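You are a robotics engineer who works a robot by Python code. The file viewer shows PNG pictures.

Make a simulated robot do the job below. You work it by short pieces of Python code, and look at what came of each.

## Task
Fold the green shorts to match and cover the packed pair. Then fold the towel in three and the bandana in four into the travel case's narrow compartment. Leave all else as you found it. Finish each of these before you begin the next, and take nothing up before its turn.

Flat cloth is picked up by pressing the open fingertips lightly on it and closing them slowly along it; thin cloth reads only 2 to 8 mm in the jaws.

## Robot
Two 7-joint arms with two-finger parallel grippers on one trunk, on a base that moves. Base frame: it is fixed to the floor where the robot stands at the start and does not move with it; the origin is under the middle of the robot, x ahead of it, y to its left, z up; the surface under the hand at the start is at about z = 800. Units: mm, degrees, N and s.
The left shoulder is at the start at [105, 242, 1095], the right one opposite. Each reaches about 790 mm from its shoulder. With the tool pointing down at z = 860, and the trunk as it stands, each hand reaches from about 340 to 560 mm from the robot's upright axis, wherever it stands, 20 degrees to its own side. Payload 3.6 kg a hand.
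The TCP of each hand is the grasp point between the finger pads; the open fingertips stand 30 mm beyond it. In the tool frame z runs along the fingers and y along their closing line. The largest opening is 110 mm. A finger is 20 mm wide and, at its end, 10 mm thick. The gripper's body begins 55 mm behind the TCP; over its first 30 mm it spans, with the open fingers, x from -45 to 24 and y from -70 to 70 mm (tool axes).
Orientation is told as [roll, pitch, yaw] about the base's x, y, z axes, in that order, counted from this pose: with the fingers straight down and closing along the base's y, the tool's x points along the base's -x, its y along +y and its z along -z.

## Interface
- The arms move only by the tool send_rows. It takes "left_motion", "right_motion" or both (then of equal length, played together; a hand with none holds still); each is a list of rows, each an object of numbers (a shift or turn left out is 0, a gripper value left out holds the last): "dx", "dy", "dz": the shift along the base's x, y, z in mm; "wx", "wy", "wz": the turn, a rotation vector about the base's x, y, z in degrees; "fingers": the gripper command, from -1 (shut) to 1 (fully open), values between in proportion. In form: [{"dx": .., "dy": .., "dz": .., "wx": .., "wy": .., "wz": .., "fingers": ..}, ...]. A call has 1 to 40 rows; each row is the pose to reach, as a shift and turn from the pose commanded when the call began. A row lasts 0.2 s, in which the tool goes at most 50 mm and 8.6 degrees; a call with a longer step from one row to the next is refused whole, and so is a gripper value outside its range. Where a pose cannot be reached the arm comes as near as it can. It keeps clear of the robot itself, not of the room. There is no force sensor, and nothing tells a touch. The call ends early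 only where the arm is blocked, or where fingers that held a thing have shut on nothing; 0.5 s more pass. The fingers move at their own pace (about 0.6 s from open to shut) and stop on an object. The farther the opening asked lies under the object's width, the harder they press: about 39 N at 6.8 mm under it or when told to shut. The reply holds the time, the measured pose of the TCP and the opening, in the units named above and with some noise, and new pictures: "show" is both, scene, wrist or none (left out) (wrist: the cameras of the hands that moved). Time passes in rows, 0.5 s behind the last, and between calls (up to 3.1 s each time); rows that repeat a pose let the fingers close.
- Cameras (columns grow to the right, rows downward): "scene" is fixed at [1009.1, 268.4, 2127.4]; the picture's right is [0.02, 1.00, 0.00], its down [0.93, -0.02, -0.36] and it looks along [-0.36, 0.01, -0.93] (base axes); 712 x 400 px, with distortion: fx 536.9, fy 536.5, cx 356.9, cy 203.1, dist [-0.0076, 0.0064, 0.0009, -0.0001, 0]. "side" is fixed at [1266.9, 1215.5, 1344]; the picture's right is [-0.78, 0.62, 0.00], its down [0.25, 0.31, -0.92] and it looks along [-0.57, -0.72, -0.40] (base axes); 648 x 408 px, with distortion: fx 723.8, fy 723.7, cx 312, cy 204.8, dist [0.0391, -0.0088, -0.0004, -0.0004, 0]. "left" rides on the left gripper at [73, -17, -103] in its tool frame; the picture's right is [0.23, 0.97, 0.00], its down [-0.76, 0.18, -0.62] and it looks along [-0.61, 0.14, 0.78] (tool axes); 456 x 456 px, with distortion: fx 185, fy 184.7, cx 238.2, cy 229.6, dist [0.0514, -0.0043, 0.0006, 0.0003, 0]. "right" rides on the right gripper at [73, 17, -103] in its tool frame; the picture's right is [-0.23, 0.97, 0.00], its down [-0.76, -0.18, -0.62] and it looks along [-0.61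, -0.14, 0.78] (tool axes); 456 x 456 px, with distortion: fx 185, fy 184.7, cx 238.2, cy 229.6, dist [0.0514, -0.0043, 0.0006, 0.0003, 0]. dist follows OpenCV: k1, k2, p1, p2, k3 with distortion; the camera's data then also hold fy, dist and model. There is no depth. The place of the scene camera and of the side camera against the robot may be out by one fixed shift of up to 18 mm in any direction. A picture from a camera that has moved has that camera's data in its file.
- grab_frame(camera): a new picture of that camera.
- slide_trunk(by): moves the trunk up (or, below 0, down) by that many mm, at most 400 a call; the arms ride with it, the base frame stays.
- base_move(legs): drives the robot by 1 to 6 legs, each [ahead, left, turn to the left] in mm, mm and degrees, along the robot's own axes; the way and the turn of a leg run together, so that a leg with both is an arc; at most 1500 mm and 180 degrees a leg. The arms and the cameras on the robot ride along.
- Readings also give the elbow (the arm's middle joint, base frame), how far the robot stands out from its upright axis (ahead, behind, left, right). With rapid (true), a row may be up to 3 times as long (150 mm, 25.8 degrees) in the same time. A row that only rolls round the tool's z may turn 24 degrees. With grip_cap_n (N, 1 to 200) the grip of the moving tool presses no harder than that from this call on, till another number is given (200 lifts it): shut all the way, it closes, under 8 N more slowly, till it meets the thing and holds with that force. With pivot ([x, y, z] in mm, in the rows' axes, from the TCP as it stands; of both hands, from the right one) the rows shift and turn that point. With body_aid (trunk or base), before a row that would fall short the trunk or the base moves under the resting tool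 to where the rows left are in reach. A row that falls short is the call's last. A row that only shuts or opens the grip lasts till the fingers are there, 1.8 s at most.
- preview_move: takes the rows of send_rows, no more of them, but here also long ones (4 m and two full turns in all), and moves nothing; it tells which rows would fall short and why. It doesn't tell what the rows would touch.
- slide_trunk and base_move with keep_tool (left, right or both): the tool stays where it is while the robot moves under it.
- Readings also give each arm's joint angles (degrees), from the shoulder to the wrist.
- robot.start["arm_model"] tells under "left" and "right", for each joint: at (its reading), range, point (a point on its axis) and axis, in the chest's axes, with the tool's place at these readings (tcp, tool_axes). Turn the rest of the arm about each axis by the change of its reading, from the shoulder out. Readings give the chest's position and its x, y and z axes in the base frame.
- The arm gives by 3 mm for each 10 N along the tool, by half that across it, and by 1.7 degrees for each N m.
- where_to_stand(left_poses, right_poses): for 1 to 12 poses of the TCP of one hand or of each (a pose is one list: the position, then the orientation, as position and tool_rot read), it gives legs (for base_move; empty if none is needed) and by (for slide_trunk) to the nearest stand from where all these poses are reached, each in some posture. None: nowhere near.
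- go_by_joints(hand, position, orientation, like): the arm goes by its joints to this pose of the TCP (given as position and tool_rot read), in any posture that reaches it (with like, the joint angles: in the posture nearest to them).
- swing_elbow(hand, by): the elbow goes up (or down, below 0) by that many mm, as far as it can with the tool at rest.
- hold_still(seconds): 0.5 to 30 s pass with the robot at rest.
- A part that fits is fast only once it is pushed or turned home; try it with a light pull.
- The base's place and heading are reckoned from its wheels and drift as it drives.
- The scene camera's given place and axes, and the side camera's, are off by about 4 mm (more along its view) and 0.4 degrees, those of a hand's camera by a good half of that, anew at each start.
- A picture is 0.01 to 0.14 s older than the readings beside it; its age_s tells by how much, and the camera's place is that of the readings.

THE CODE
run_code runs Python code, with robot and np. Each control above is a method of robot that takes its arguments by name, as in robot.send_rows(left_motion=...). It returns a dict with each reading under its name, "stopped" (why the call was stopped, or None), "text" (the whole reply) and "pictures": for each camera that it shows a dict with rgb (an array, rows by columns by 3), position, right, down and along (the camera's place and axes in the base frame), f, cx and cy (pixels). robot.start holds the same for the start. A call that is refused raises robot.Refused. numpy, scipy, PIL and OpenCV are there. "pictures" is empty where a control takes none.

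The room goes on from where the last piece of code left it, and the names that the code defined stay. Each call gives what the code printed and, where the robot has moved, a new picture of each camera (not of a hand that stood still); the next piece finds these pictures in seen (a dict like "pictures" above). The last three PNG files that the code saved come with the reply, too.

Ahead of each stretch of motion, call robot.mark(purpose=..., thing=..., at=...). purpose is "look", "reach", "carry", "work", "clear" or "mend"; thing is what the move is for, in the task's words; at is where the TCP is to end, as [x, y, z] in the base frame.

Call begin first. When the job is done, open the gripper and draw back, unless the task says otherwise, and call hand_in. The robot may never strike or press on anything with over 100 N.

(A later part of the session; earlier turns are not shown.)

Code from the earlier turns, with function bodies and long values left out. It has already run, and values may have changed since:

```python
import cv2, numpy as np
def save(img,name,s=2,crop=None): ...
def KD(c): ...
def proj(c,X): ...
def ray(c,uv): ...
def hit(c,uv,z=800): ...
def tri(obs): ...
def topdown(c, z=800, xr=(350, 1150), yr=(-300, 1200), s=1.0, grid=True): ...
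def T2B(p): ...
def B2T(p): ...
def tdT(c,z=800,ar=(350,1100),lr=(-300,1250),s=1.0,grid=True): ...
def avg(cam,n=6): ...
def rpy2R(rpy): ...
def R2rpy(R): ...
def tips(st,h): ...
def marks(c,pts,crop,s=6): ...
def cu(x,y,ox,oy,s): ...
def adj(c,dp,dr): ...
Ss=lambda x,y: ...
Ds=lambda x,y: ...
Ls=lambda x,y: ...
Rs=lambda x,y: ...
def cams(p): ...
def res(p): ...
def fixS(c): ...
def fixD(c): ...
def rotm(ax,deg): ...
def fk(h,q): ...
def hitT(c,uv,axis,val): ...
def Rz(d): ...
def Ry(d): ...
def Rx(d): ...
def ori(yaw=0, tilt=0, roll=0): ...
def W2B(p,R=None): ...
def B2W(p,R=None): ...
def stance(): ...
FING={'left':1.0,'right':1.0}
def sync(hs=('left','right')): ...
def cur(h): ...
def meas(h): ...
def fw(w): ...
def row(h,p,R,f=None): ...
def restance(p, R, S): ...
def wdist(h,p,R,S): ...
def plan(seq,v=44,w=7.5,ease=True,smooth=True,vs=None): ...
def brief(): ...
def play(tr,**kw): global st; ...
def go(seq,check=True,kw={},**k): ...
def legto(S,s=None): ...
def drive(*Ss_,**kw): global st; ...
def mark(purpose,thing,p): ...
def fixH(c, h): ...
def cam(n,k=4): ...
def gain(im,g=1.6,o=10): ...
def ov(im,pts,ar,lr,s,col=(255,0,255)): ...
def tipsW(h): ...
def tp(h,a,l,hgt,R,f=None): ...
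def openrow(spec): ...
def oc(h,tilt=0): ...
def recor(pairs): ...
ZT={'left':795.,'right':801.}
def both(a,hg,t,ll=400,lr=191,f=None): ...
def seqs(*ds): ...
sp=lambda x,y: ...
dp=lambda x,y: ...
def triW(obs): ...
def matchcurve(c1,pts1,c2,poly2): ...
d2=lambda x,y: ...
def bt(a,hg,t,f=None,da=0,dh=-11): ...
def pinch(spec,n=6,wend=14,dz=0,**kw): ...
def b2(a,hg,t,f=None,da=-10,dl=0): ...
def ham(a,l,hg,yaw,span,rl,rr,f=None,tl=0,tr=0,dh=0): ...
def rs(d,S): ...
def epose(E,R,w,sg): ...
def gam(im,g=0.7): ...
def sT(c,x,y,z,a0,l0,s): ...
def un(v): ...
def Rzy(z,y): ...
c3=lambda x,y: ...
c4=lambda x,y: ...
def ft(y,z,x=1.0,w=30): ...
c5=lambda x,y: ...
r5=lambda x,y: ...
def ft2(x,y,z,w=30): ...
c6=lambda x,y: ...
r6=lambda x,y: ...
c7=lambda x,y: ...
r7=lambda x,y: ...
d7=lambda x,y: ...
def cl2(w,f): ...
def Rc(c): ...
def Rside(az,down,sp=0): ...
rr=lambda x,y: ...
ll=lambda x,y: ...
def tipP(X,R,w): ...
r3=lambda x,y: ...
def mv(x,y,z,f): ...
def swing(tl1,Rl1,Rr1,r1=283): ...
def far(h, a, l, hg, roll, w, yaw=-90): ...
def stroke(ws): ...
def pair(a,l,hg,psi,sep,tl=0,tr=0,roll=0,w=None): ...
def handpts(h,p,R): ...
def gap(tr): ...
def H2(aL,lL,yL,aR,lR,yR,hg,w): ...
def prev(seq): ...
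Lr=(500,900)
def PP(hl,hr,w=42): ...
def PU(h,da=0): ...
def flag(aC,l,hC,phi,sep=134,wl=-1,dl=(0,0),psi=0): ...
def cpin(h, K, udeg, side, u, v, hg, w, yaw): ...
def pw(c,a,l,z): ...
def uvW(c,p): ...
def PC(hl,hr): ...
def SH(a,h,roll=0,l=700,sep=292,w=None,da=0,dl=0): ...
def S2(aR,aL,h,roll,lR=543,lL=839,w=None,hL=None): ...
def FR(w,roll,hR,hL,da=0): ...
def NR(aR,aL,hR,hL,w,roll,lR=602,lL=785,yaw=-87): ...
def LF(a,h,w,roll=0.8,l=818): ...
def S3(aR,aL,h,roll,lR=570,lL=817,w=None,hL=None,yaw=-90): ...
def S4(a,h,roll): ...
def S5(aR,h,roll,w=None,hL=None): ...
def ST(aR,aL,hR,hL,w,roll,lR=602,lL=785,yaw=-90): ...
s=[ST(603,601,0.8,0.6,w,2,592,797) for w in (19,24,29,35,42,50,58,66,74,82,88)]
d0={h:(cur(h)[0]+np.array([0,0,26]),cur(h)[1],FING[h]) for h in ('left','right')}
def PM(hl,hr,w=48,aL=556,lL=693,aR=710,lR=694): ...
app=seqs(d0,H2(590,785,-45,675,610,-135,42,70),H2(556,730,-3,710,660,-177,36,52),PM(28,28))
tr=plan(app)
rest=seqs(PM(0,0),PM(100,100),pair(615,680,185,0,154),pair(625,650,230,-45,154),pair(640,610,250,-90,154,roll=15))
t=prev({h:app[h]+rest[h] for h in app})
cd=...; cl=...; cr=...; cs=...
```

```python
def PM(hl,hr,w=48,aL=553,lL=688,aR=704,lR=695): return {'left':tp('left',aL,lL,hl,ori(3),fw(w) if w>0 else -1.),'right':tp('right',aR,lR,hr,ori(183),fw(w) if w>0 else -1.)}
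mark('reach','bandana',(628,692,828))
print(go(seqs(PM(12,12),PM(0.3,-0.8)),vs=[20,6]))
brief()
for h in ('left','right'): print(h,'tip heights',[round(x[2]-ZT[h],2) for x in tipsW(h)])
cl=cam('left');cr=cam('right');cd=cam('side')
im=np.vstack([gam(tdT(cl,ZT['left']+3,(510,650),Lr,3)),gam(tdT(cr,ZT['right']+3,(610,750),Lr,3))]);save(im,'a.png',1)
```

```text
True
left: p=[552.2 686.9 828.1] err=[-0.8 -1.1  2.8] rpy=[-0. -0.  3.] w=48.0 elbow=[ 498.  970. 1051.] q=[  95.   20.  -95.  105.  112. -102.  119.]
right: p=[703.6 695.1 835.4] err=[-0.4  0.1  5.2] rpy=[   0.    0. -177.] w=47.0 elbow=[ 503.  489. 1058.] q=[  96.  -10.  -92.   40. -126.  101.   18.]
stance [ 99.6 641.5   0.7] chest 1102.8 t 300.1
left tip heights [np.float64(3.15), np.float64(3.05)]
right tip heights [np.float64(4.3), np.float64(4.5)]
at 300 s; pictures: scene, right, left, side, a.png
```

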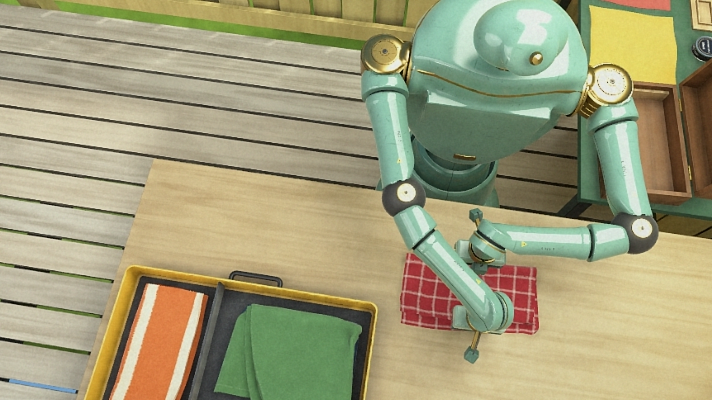

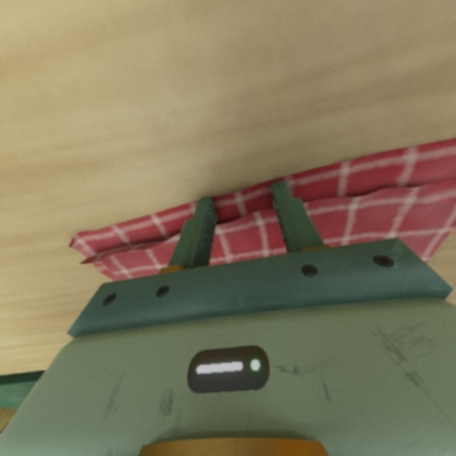

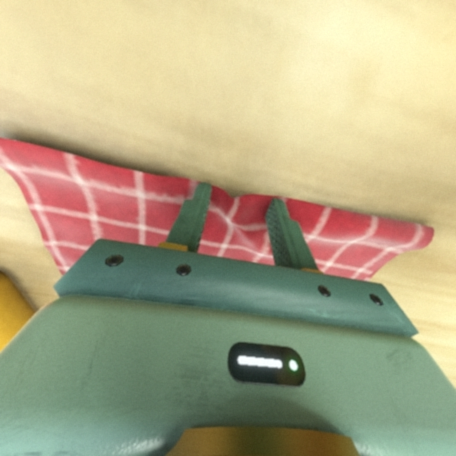

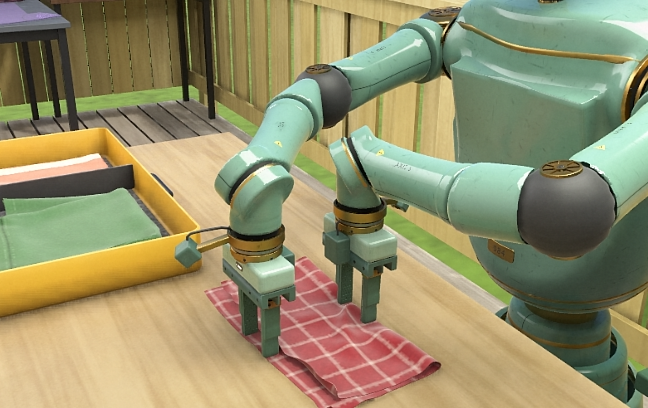

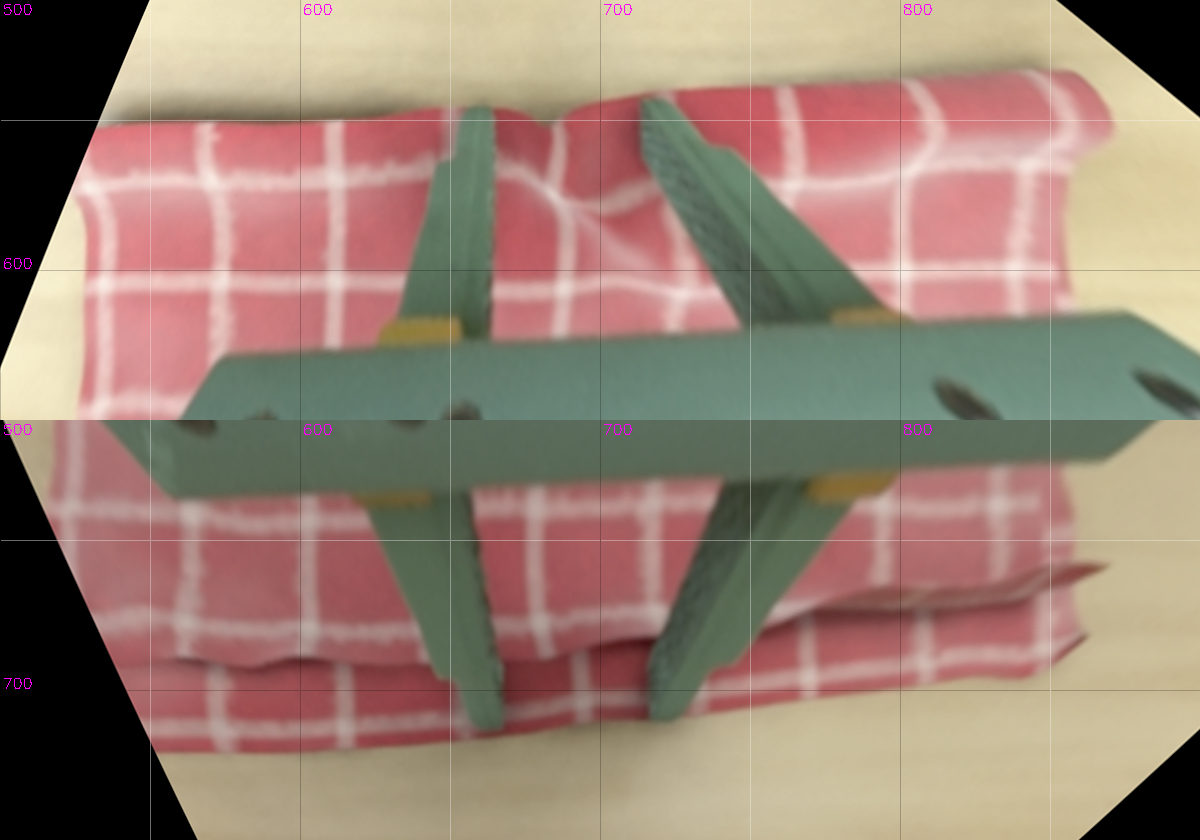

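```python
mark('work','bandana',(628,692,828))
print(pinch({'left':0,'right':0},n=8,wend=14,dz={'left':-0.3,'right':1.6}))
brief()
cl=cam('left',8);cr=cam('right',8);cd=cam('side',8)
im=np.vstack([gam(tdT(cl,ZT['left']+3,(510,650),Lr,3)),gam(tdT(cr,ZT['right']+3,(610,750),Lr,3))]);save(im,'a.png',1)
save(gam(cd['rgb'],.8),'b.png',5,(195,240,455,408))
save(np.hstack([gam(cl['rgb'][140:270,170:320]),gam(cr['rgb'][140:270,170:320])]),'c.png',4.5)
```

```text
True
left: p=[552.5 687.  828. ] err=[-0.5 -1.   3. ] rpy=[-0. -0.  3.] w=5.0 elbow=[ 498.  970. 1051.] q=[  95.   21.  -95.  105.  111. -102.  119.]
right: p=[703.1 695.8 835.4] err=[-0.9  0.8  3.6] rpy=[   0.   -0. -177.] w=4.3 elbow=[ 503.  490. 1058.] q=[  96.  -11.  -92.   40. -126.  101.   17.]
stance [ 99.6 641.5   0.7] chest 1102.6 t 308.0
at 308 s; pictures: scene, right, left, side, a.png, b.png, c.png
```

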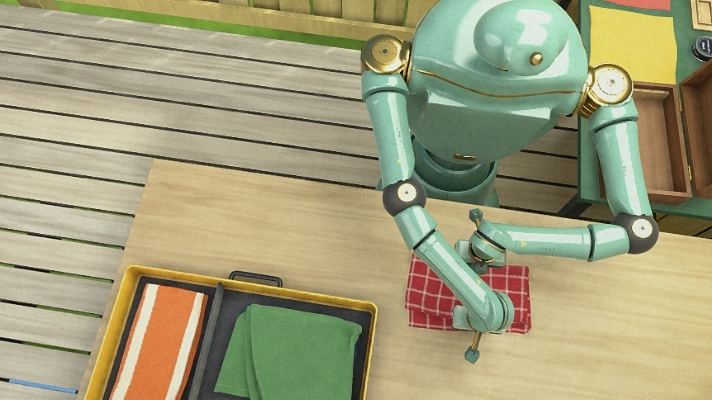

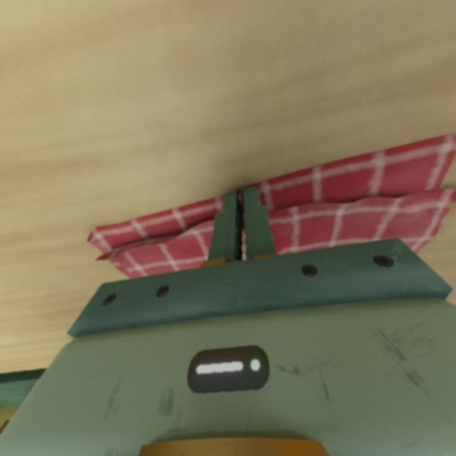

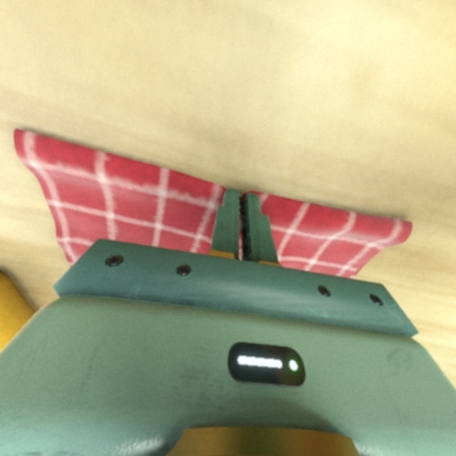

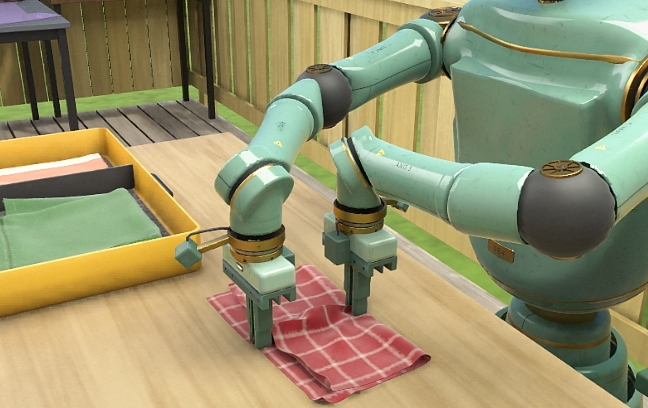

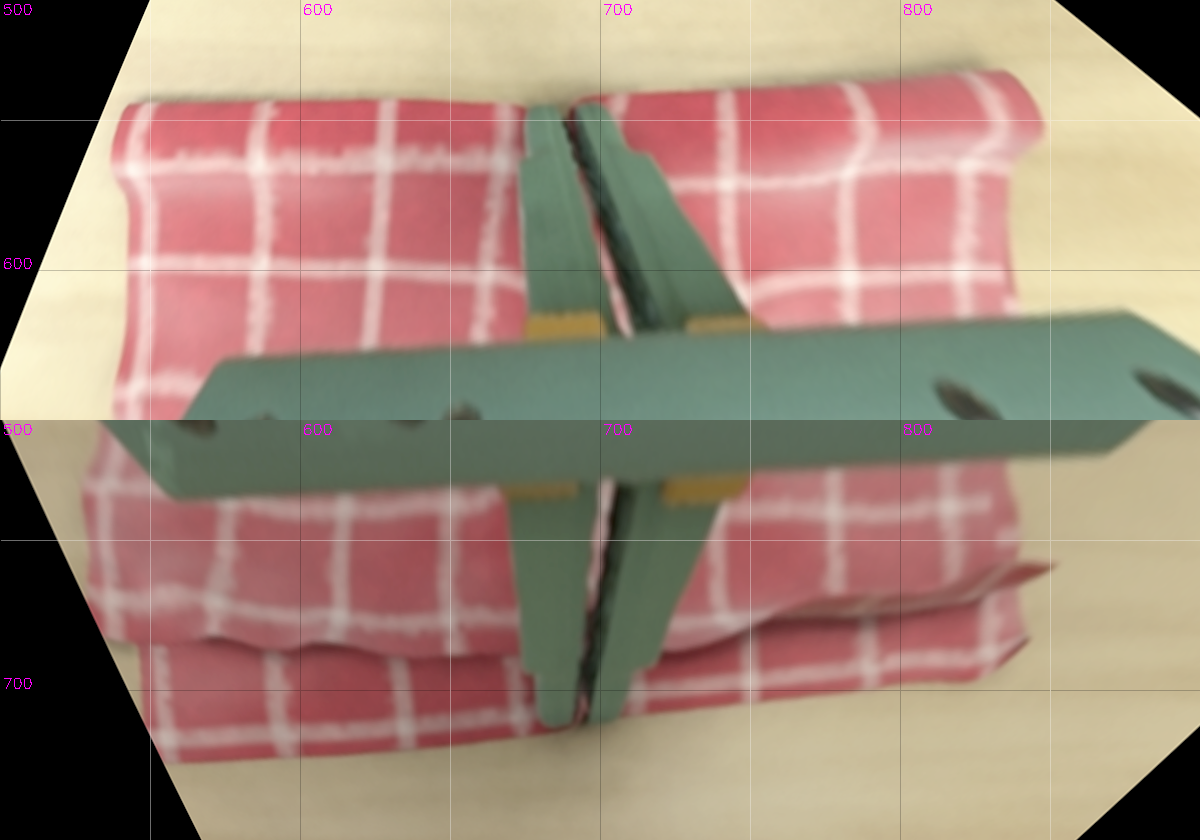

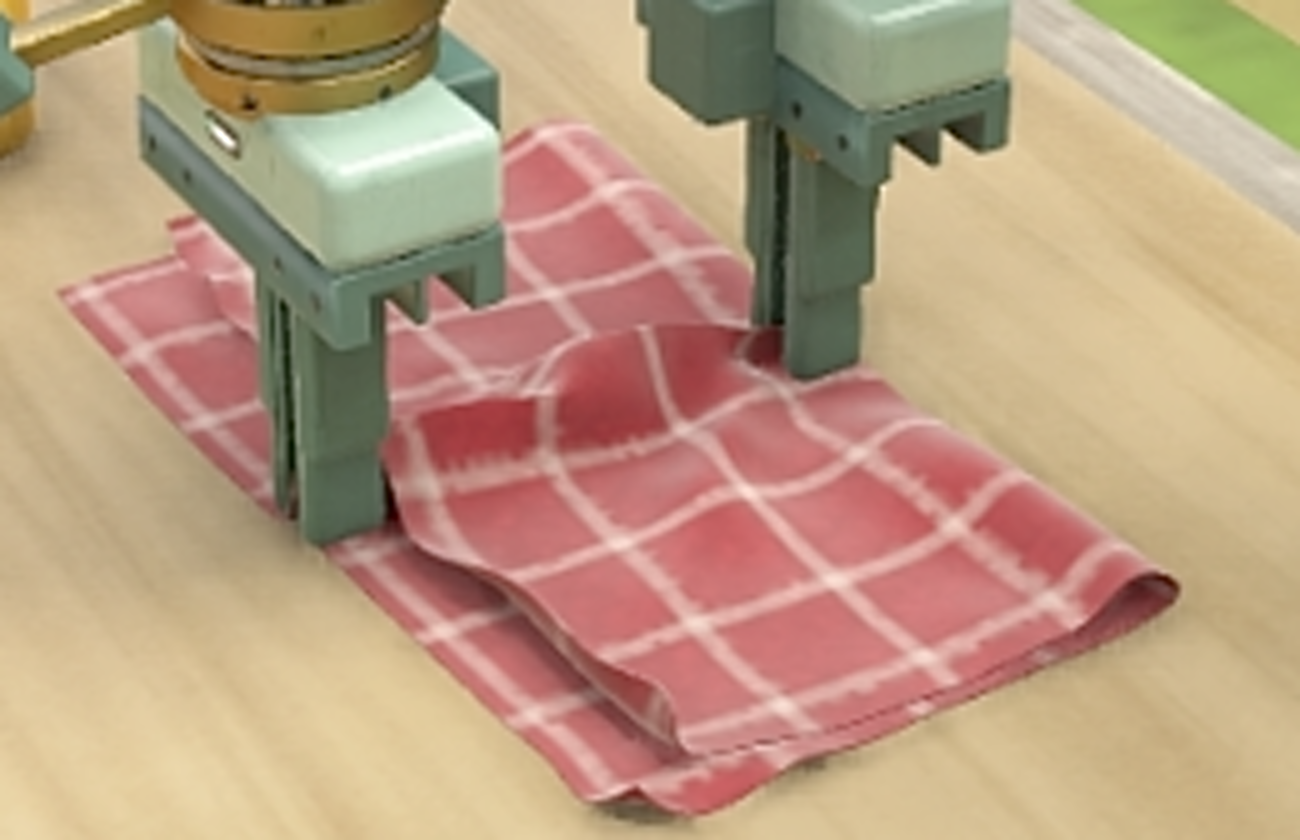

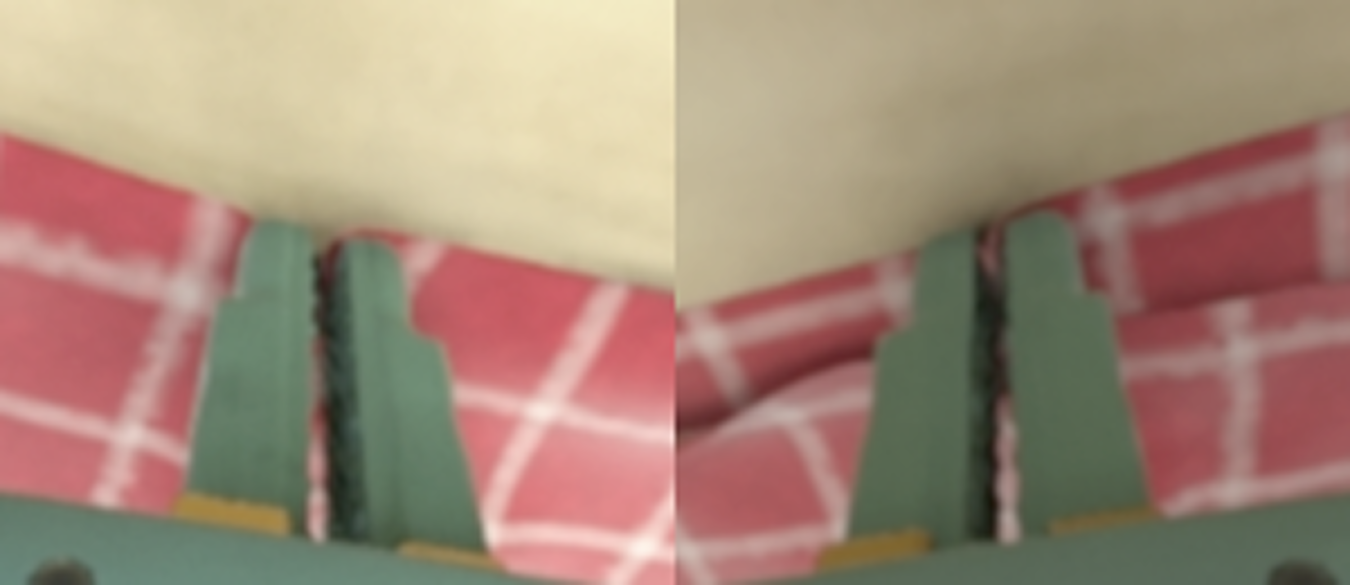

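```python
mark('work','bandana',(620,690,890))
print(go(seqs(PM(14,15,-1),PM(60,61,-1,550,688,701,695)),vs=[7,16]))
brief()
cl=cam('left',8);cr=cam('right',8);cd=cam('side',8)
save(gam(cd['rgb'],.8),'b.png',5,(195,215,455,408))
save(np.hstack([gam(cl['rgb'][90:290,100:380]),gam(cr['rgb'][90:290,100:380])]),'c.png',2.5)
```

```text
True
left: p=[549.3 687.6 885.3] err=[-0.7 -0.4  0.3] rpy=[-0. -0.  3.] w=1.8 elbow=[ 501.  973. 1093.] q=[ 103.   21.  -94.  108.  121. -104.  122.]
right: p=[700.6 695.3 892.4] err=[-0.4  0.3  0.4] rpy=[   0.   -0. -177.] w=1.9 elbow=[ 509.  479. 1088.] q=[ 102.   -8.  -90.   45. -126.  109.   16.]
stance [ 99.6 641.5   0.7] chest 1101.1 t 309.7
at 310 s; pictures: scene, right, left, side, b.png, c.png
```

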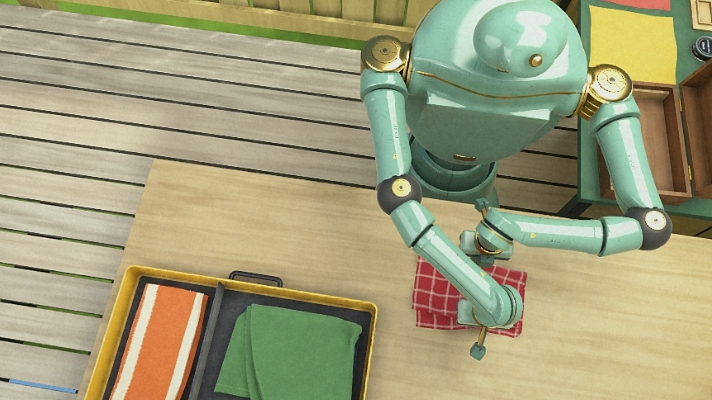

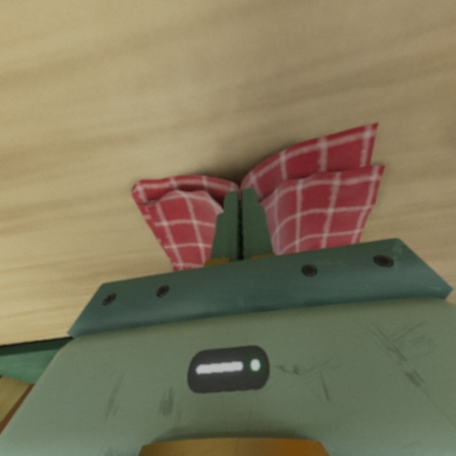

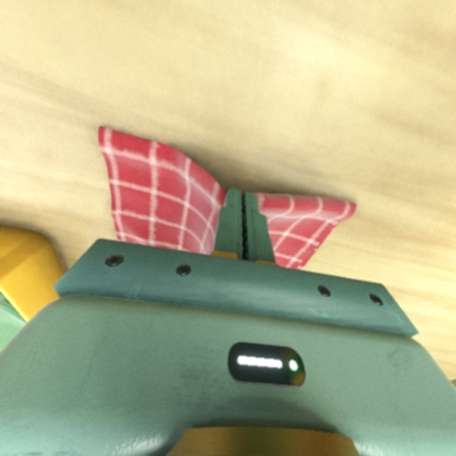

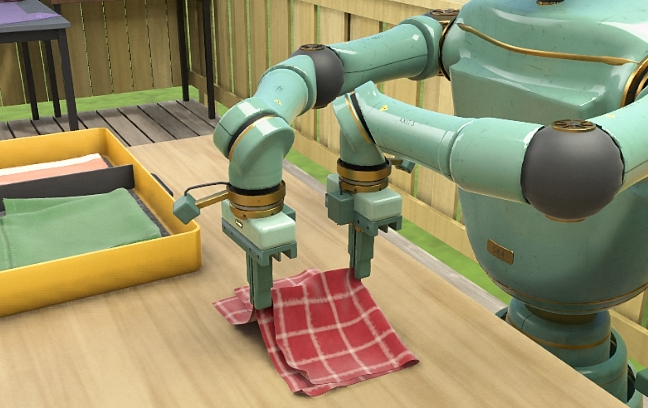

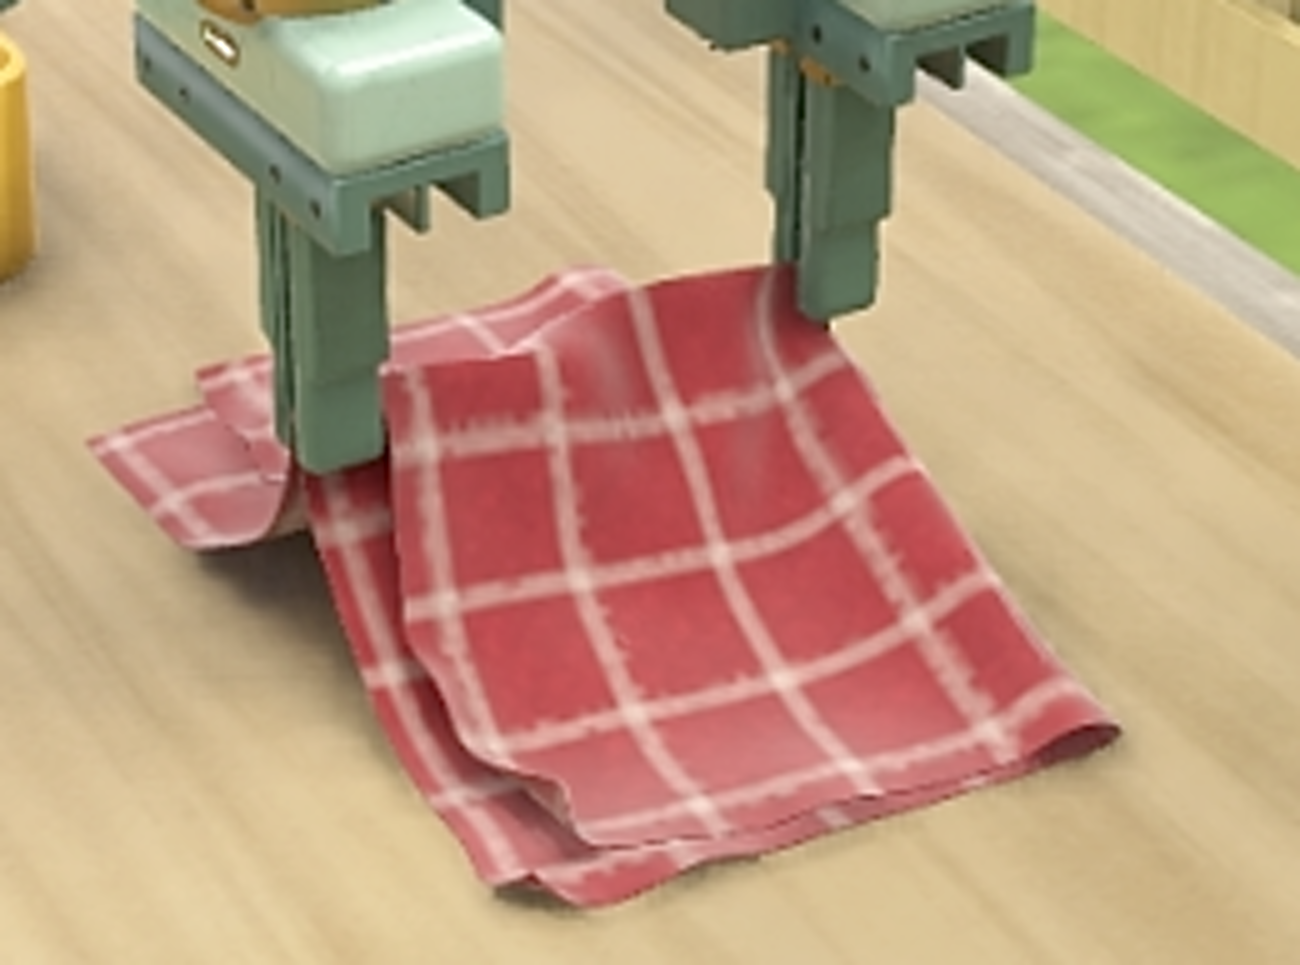

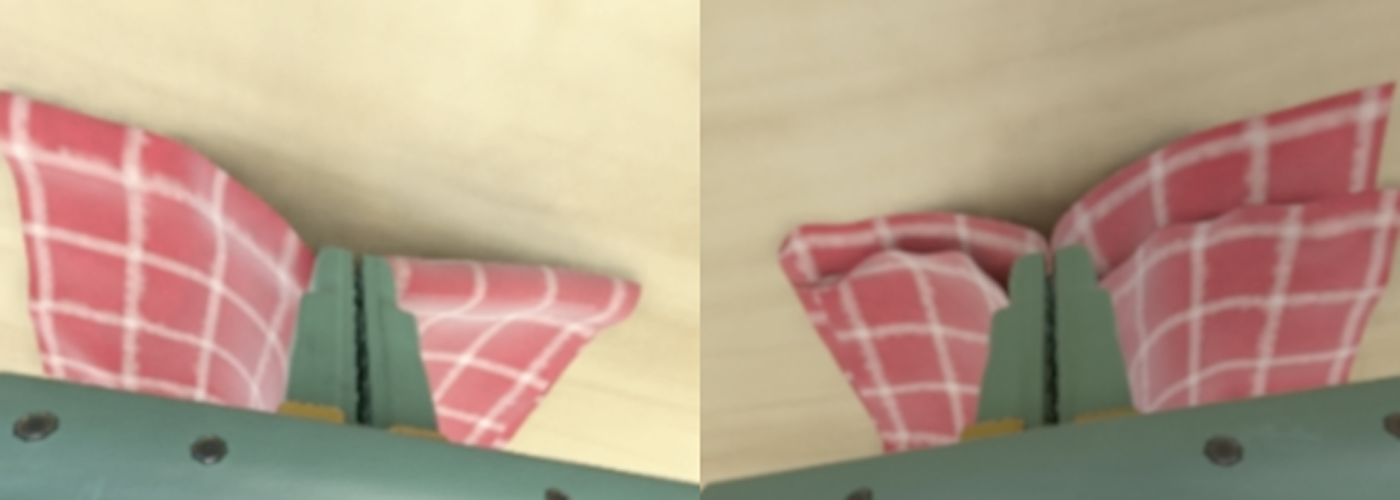

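```python
mark('work','bandana',(605,685,1010))
print(go(seqs(PM(125,126,-1,543,686,694,693),PM(180,181,-1,531,681,682,688)),vs=[22,16]))
brief()
cl=cam('left',6);cr=cam('right',6);cd=cam('side',6)
save(gam(cd['rgb'],.8),'b.png',5,(215,150,435,360))
save(np.hstack([gam(cl['rgb'][90:290,140:340]),gam(cr['rgb'][90:290,140:340])]),'c.png',3.5)
```

```text
True
left: p=[ 530.3  680.4 1005.1] err=[-0.7 -0.6  0.1] rpy=[-0. -0.  3.] w=1.8 elbow=[ 490.  967. 1184.] q=[ 120.   20.  -90.  108.  142. -110.  126.]
right: p=[ 680.9  688.1 1012. ] err=[-1.1  0.1  0. ] rpy=[   0.   -0. -177.] w=1.9 elbow=[ 505.  462. 1162.] q=[ 115.   -5.  -89.   52. -122.  121.   14.]
stance [ 99.6 641.5   0.7] chest 1102.4 t 311.7
at 312 s; pictures: scene, right, left, side, b.png, c.png
```

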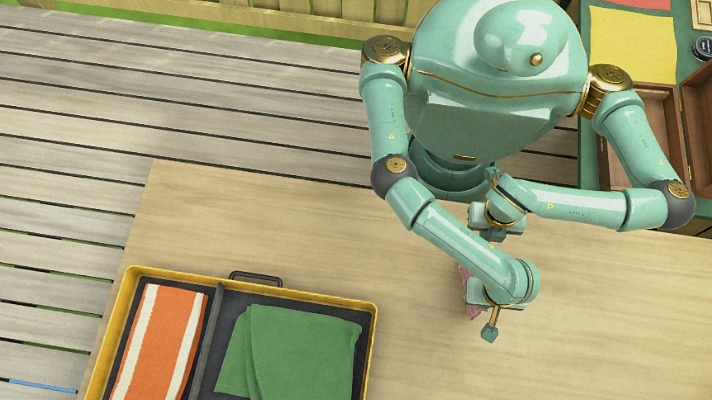

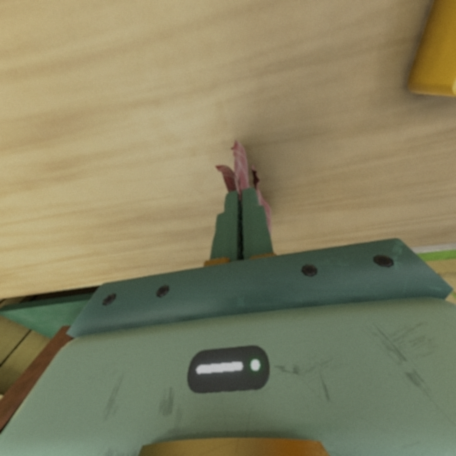

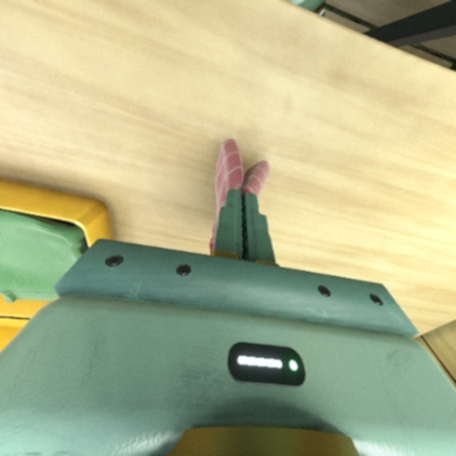

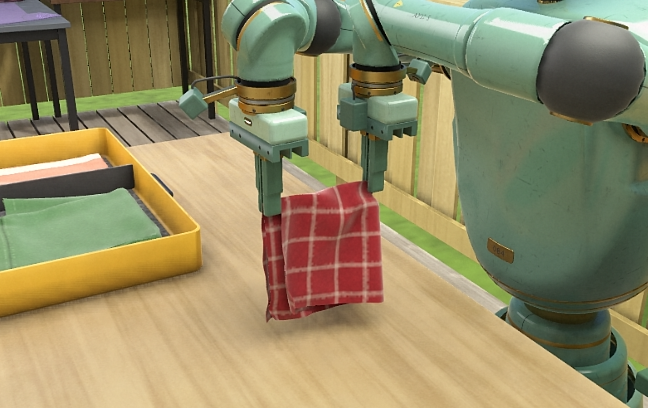

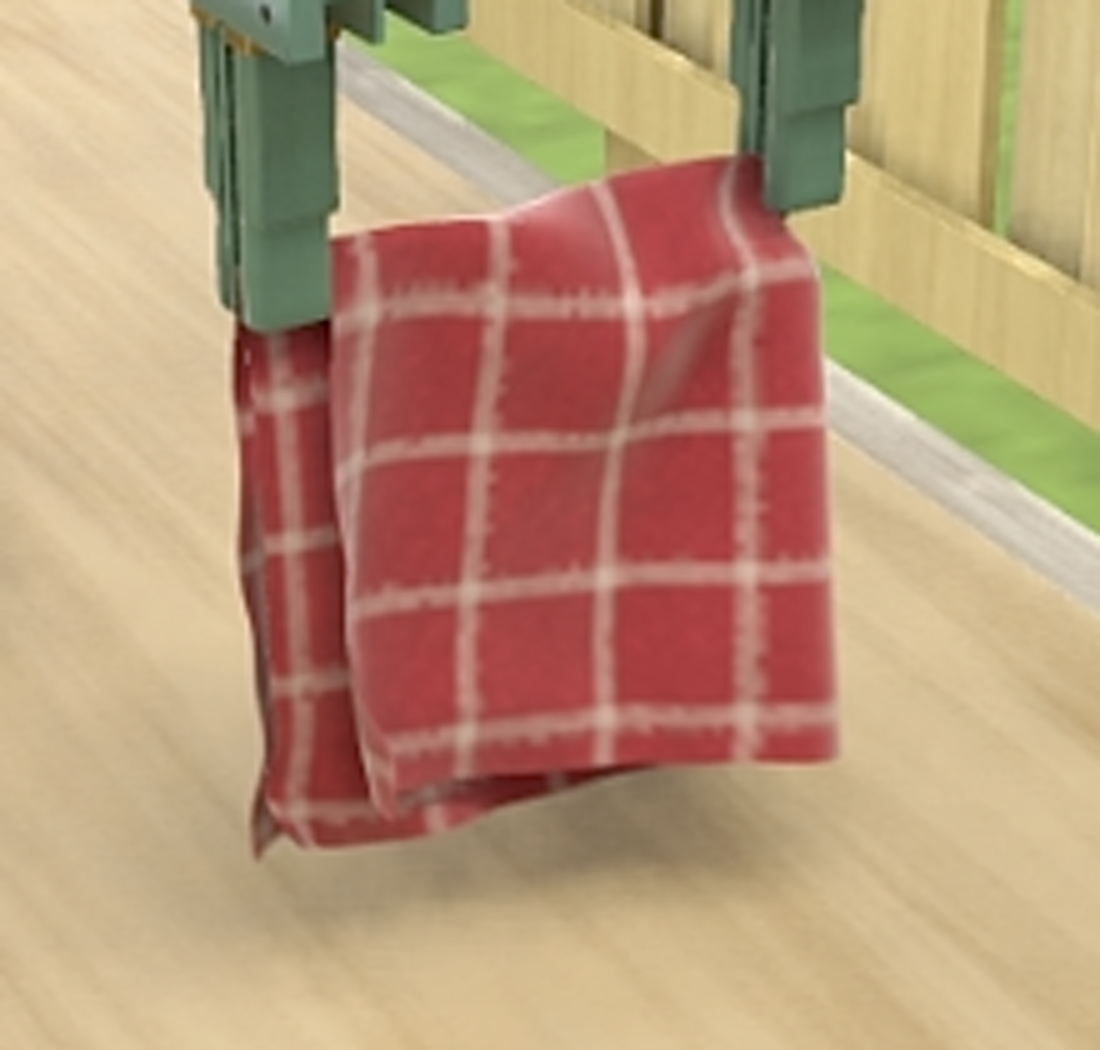

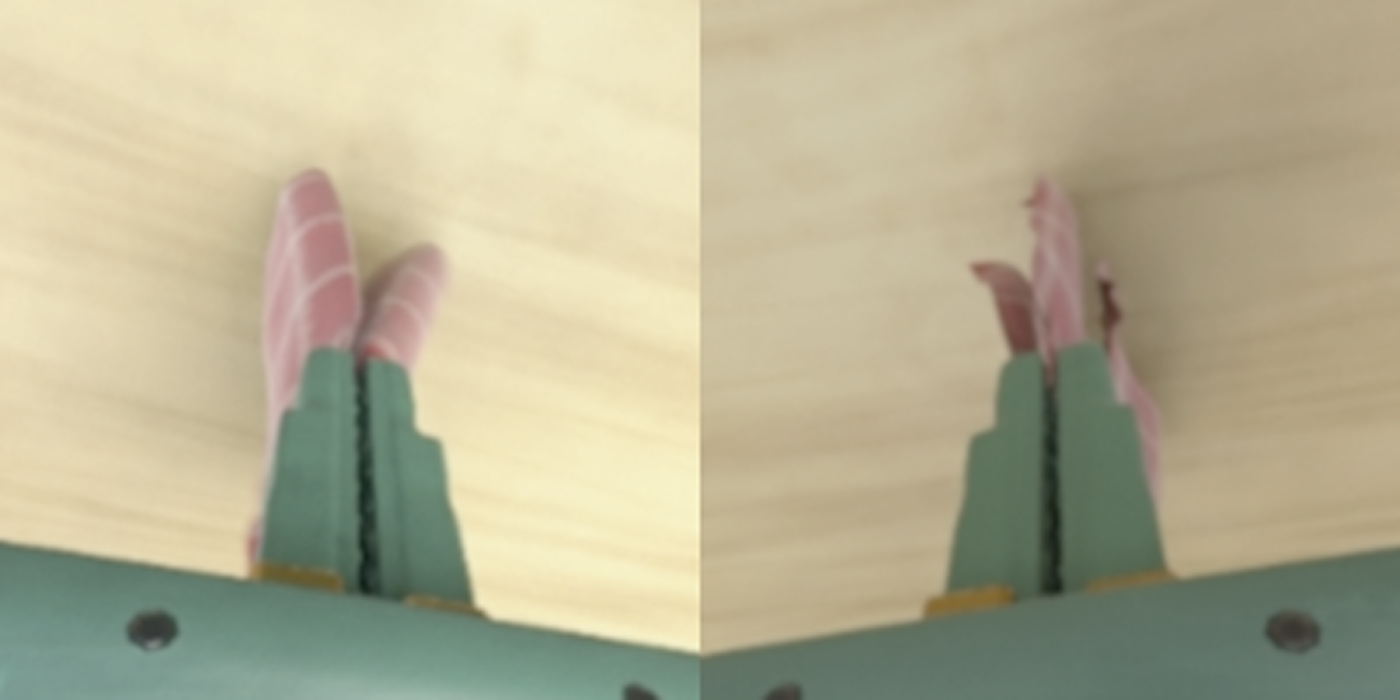

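```python
S=(175,40,0)
car=seqs(pair(615,655,205,-25,151.5),pair(635,615,232,-60,152,roll=6),pair(660,584,250,-90,152,roll=15))
lay=[rs(pair(*x[:3],-90,152,roll=x[3]),S) for x in [(850,-18,245,30),(975,-18,185,45),(940,-18,150,42),(870,-18,85,30),(795,-18,22,15),(785,-18,80,15)]]
t=prev({h:car[h]+[d[h] for d in lay] for h in car});print(t[:700]);print(gap(plan(car,v=30,w=6.5)))
if 'every row' in t:
    mark('carry','bandana',(652,584,1080));print(go(car,v=30,w=6.5))
    brief()
    cd=cam('side',4);cs=cam('scene',4)
    save(gam(cd['rgb'],.8),'b.png',4,(130,70,400,330))
```

```text
every row is in reach
[61, 60, 60, 61, 62, 63, 62, 62, 62, 62, 62, 62, 62, 62, 62, 62]
True
left: p=[ 652.   659.  1073.4] err=[-0.2 -1.  -0.6] rpy=[ 15.   0. -90.] w=1.8 elbow=[ 510.  907. 1142.] q=[ 110.    8.  -68.   83.  132. -141.   35.]
right: p=[ 651.   508.  1080.4] err=[-1.2 -0.   0.4] rpy=[-15.  -0.  90.] w=1.9 elbow=[ 481.  266. 1160.] q=[ 115.   31.  -74.   97. -139.  131.  108.]
stance [ 99.6 641.5   0.7] chest 1102.1 t 317.7
at 318 s; pictures: scene, right, left, side, b.png
```

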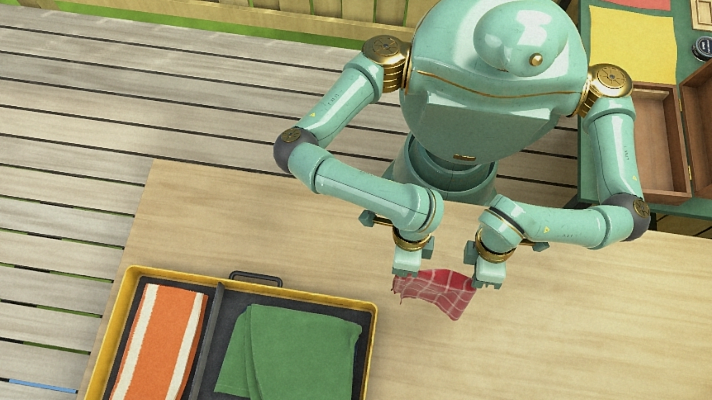

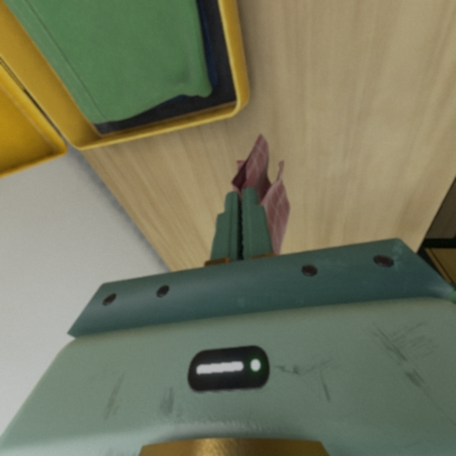

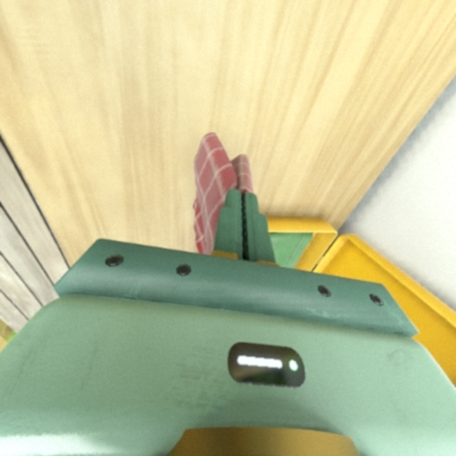

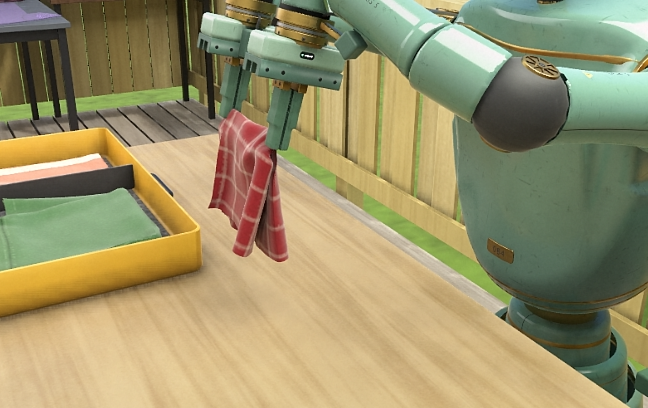

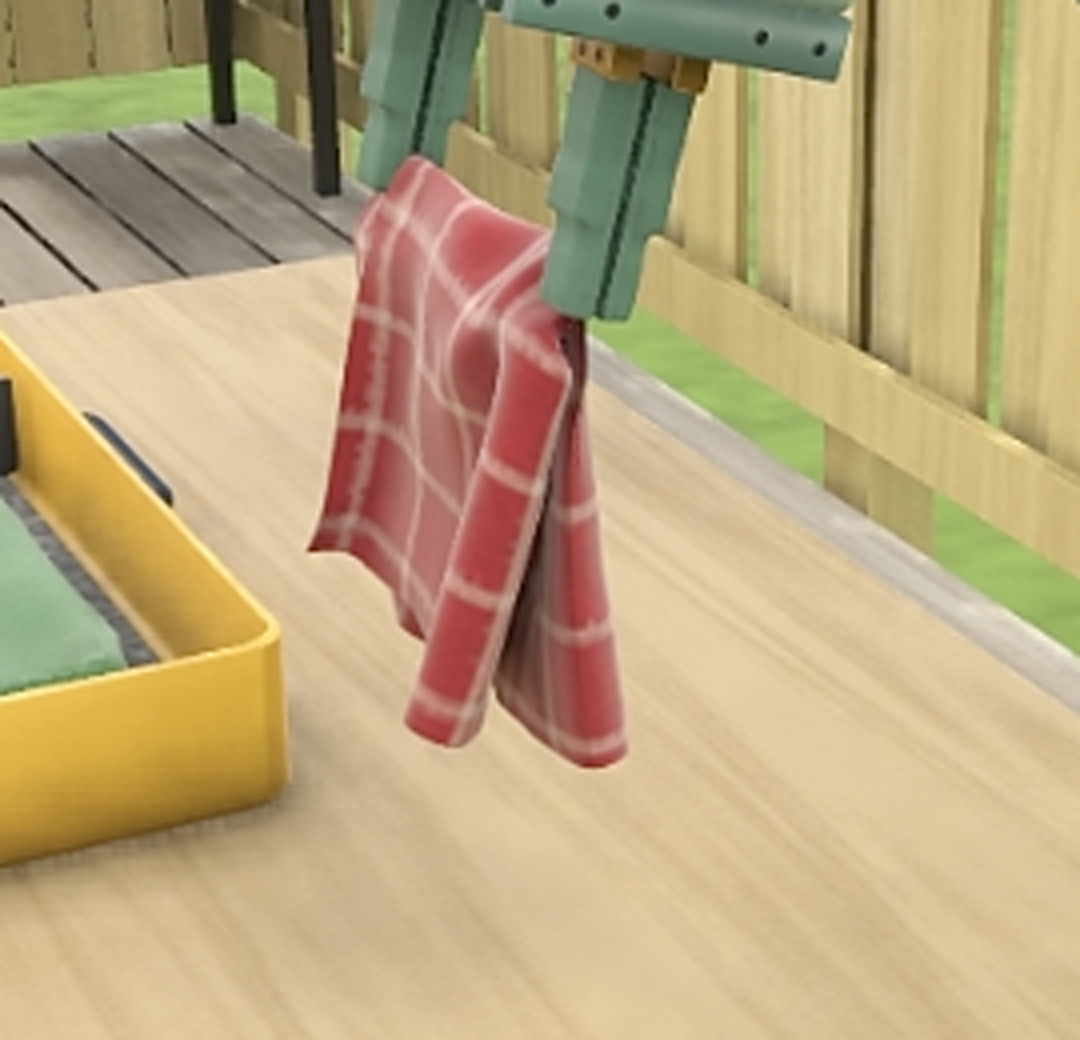

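```python
print('bottom',triW([(cd,(277.5,262)),(cs,(456,320))]),triW([(cd,(241,256)),(cs,(456,320))]))
mark('carry','bandana',(730,-18,1080))
drive((175,40,0))
brief()
cd=cam('side',4);cs=cam('scene',6);cl=cam('left',4);cr=cam('right',4)
save(gam(tdT(cs,815,(620,1060),(-220,260),2.5)),'a.png',1)
save(np.hstack([gam(tdT(cr,815,(620,1080),(-220,160),1.8)),gam(tdT(cl,810,(620,1080),(-160,220),1.8))]),'c.png',1)
```

```text
bottom (array([694.9, 657.2, 889.2]), [24.1, 24.1]) (array([718.5, 646.9, 905.6]), [2.6, 2.6])
left: p=[ 729.1   49.1 1073.9] err=[0. 0. 0.] rpy=[ 15.   0. -90.] w=1.8 elbow=[ 588.  298. 1142.] q=[ 110.    9.  -68.   83.  132. -141.   35.]
right: p=[ 728.  -102.6 1079.9] err=[0. 0. 0.] rpy=[-15.  -0.  90.] w=1.9 elbow=[ 556. -344. 1160.] q=[ 115.   31.  -74.   97. -139.  131.  108.]
stance [178.2  33.7   0.4] chest 1102.1 t 321.7
at 322 s; pictures: scene, right, left, side, a.png, c.png
```

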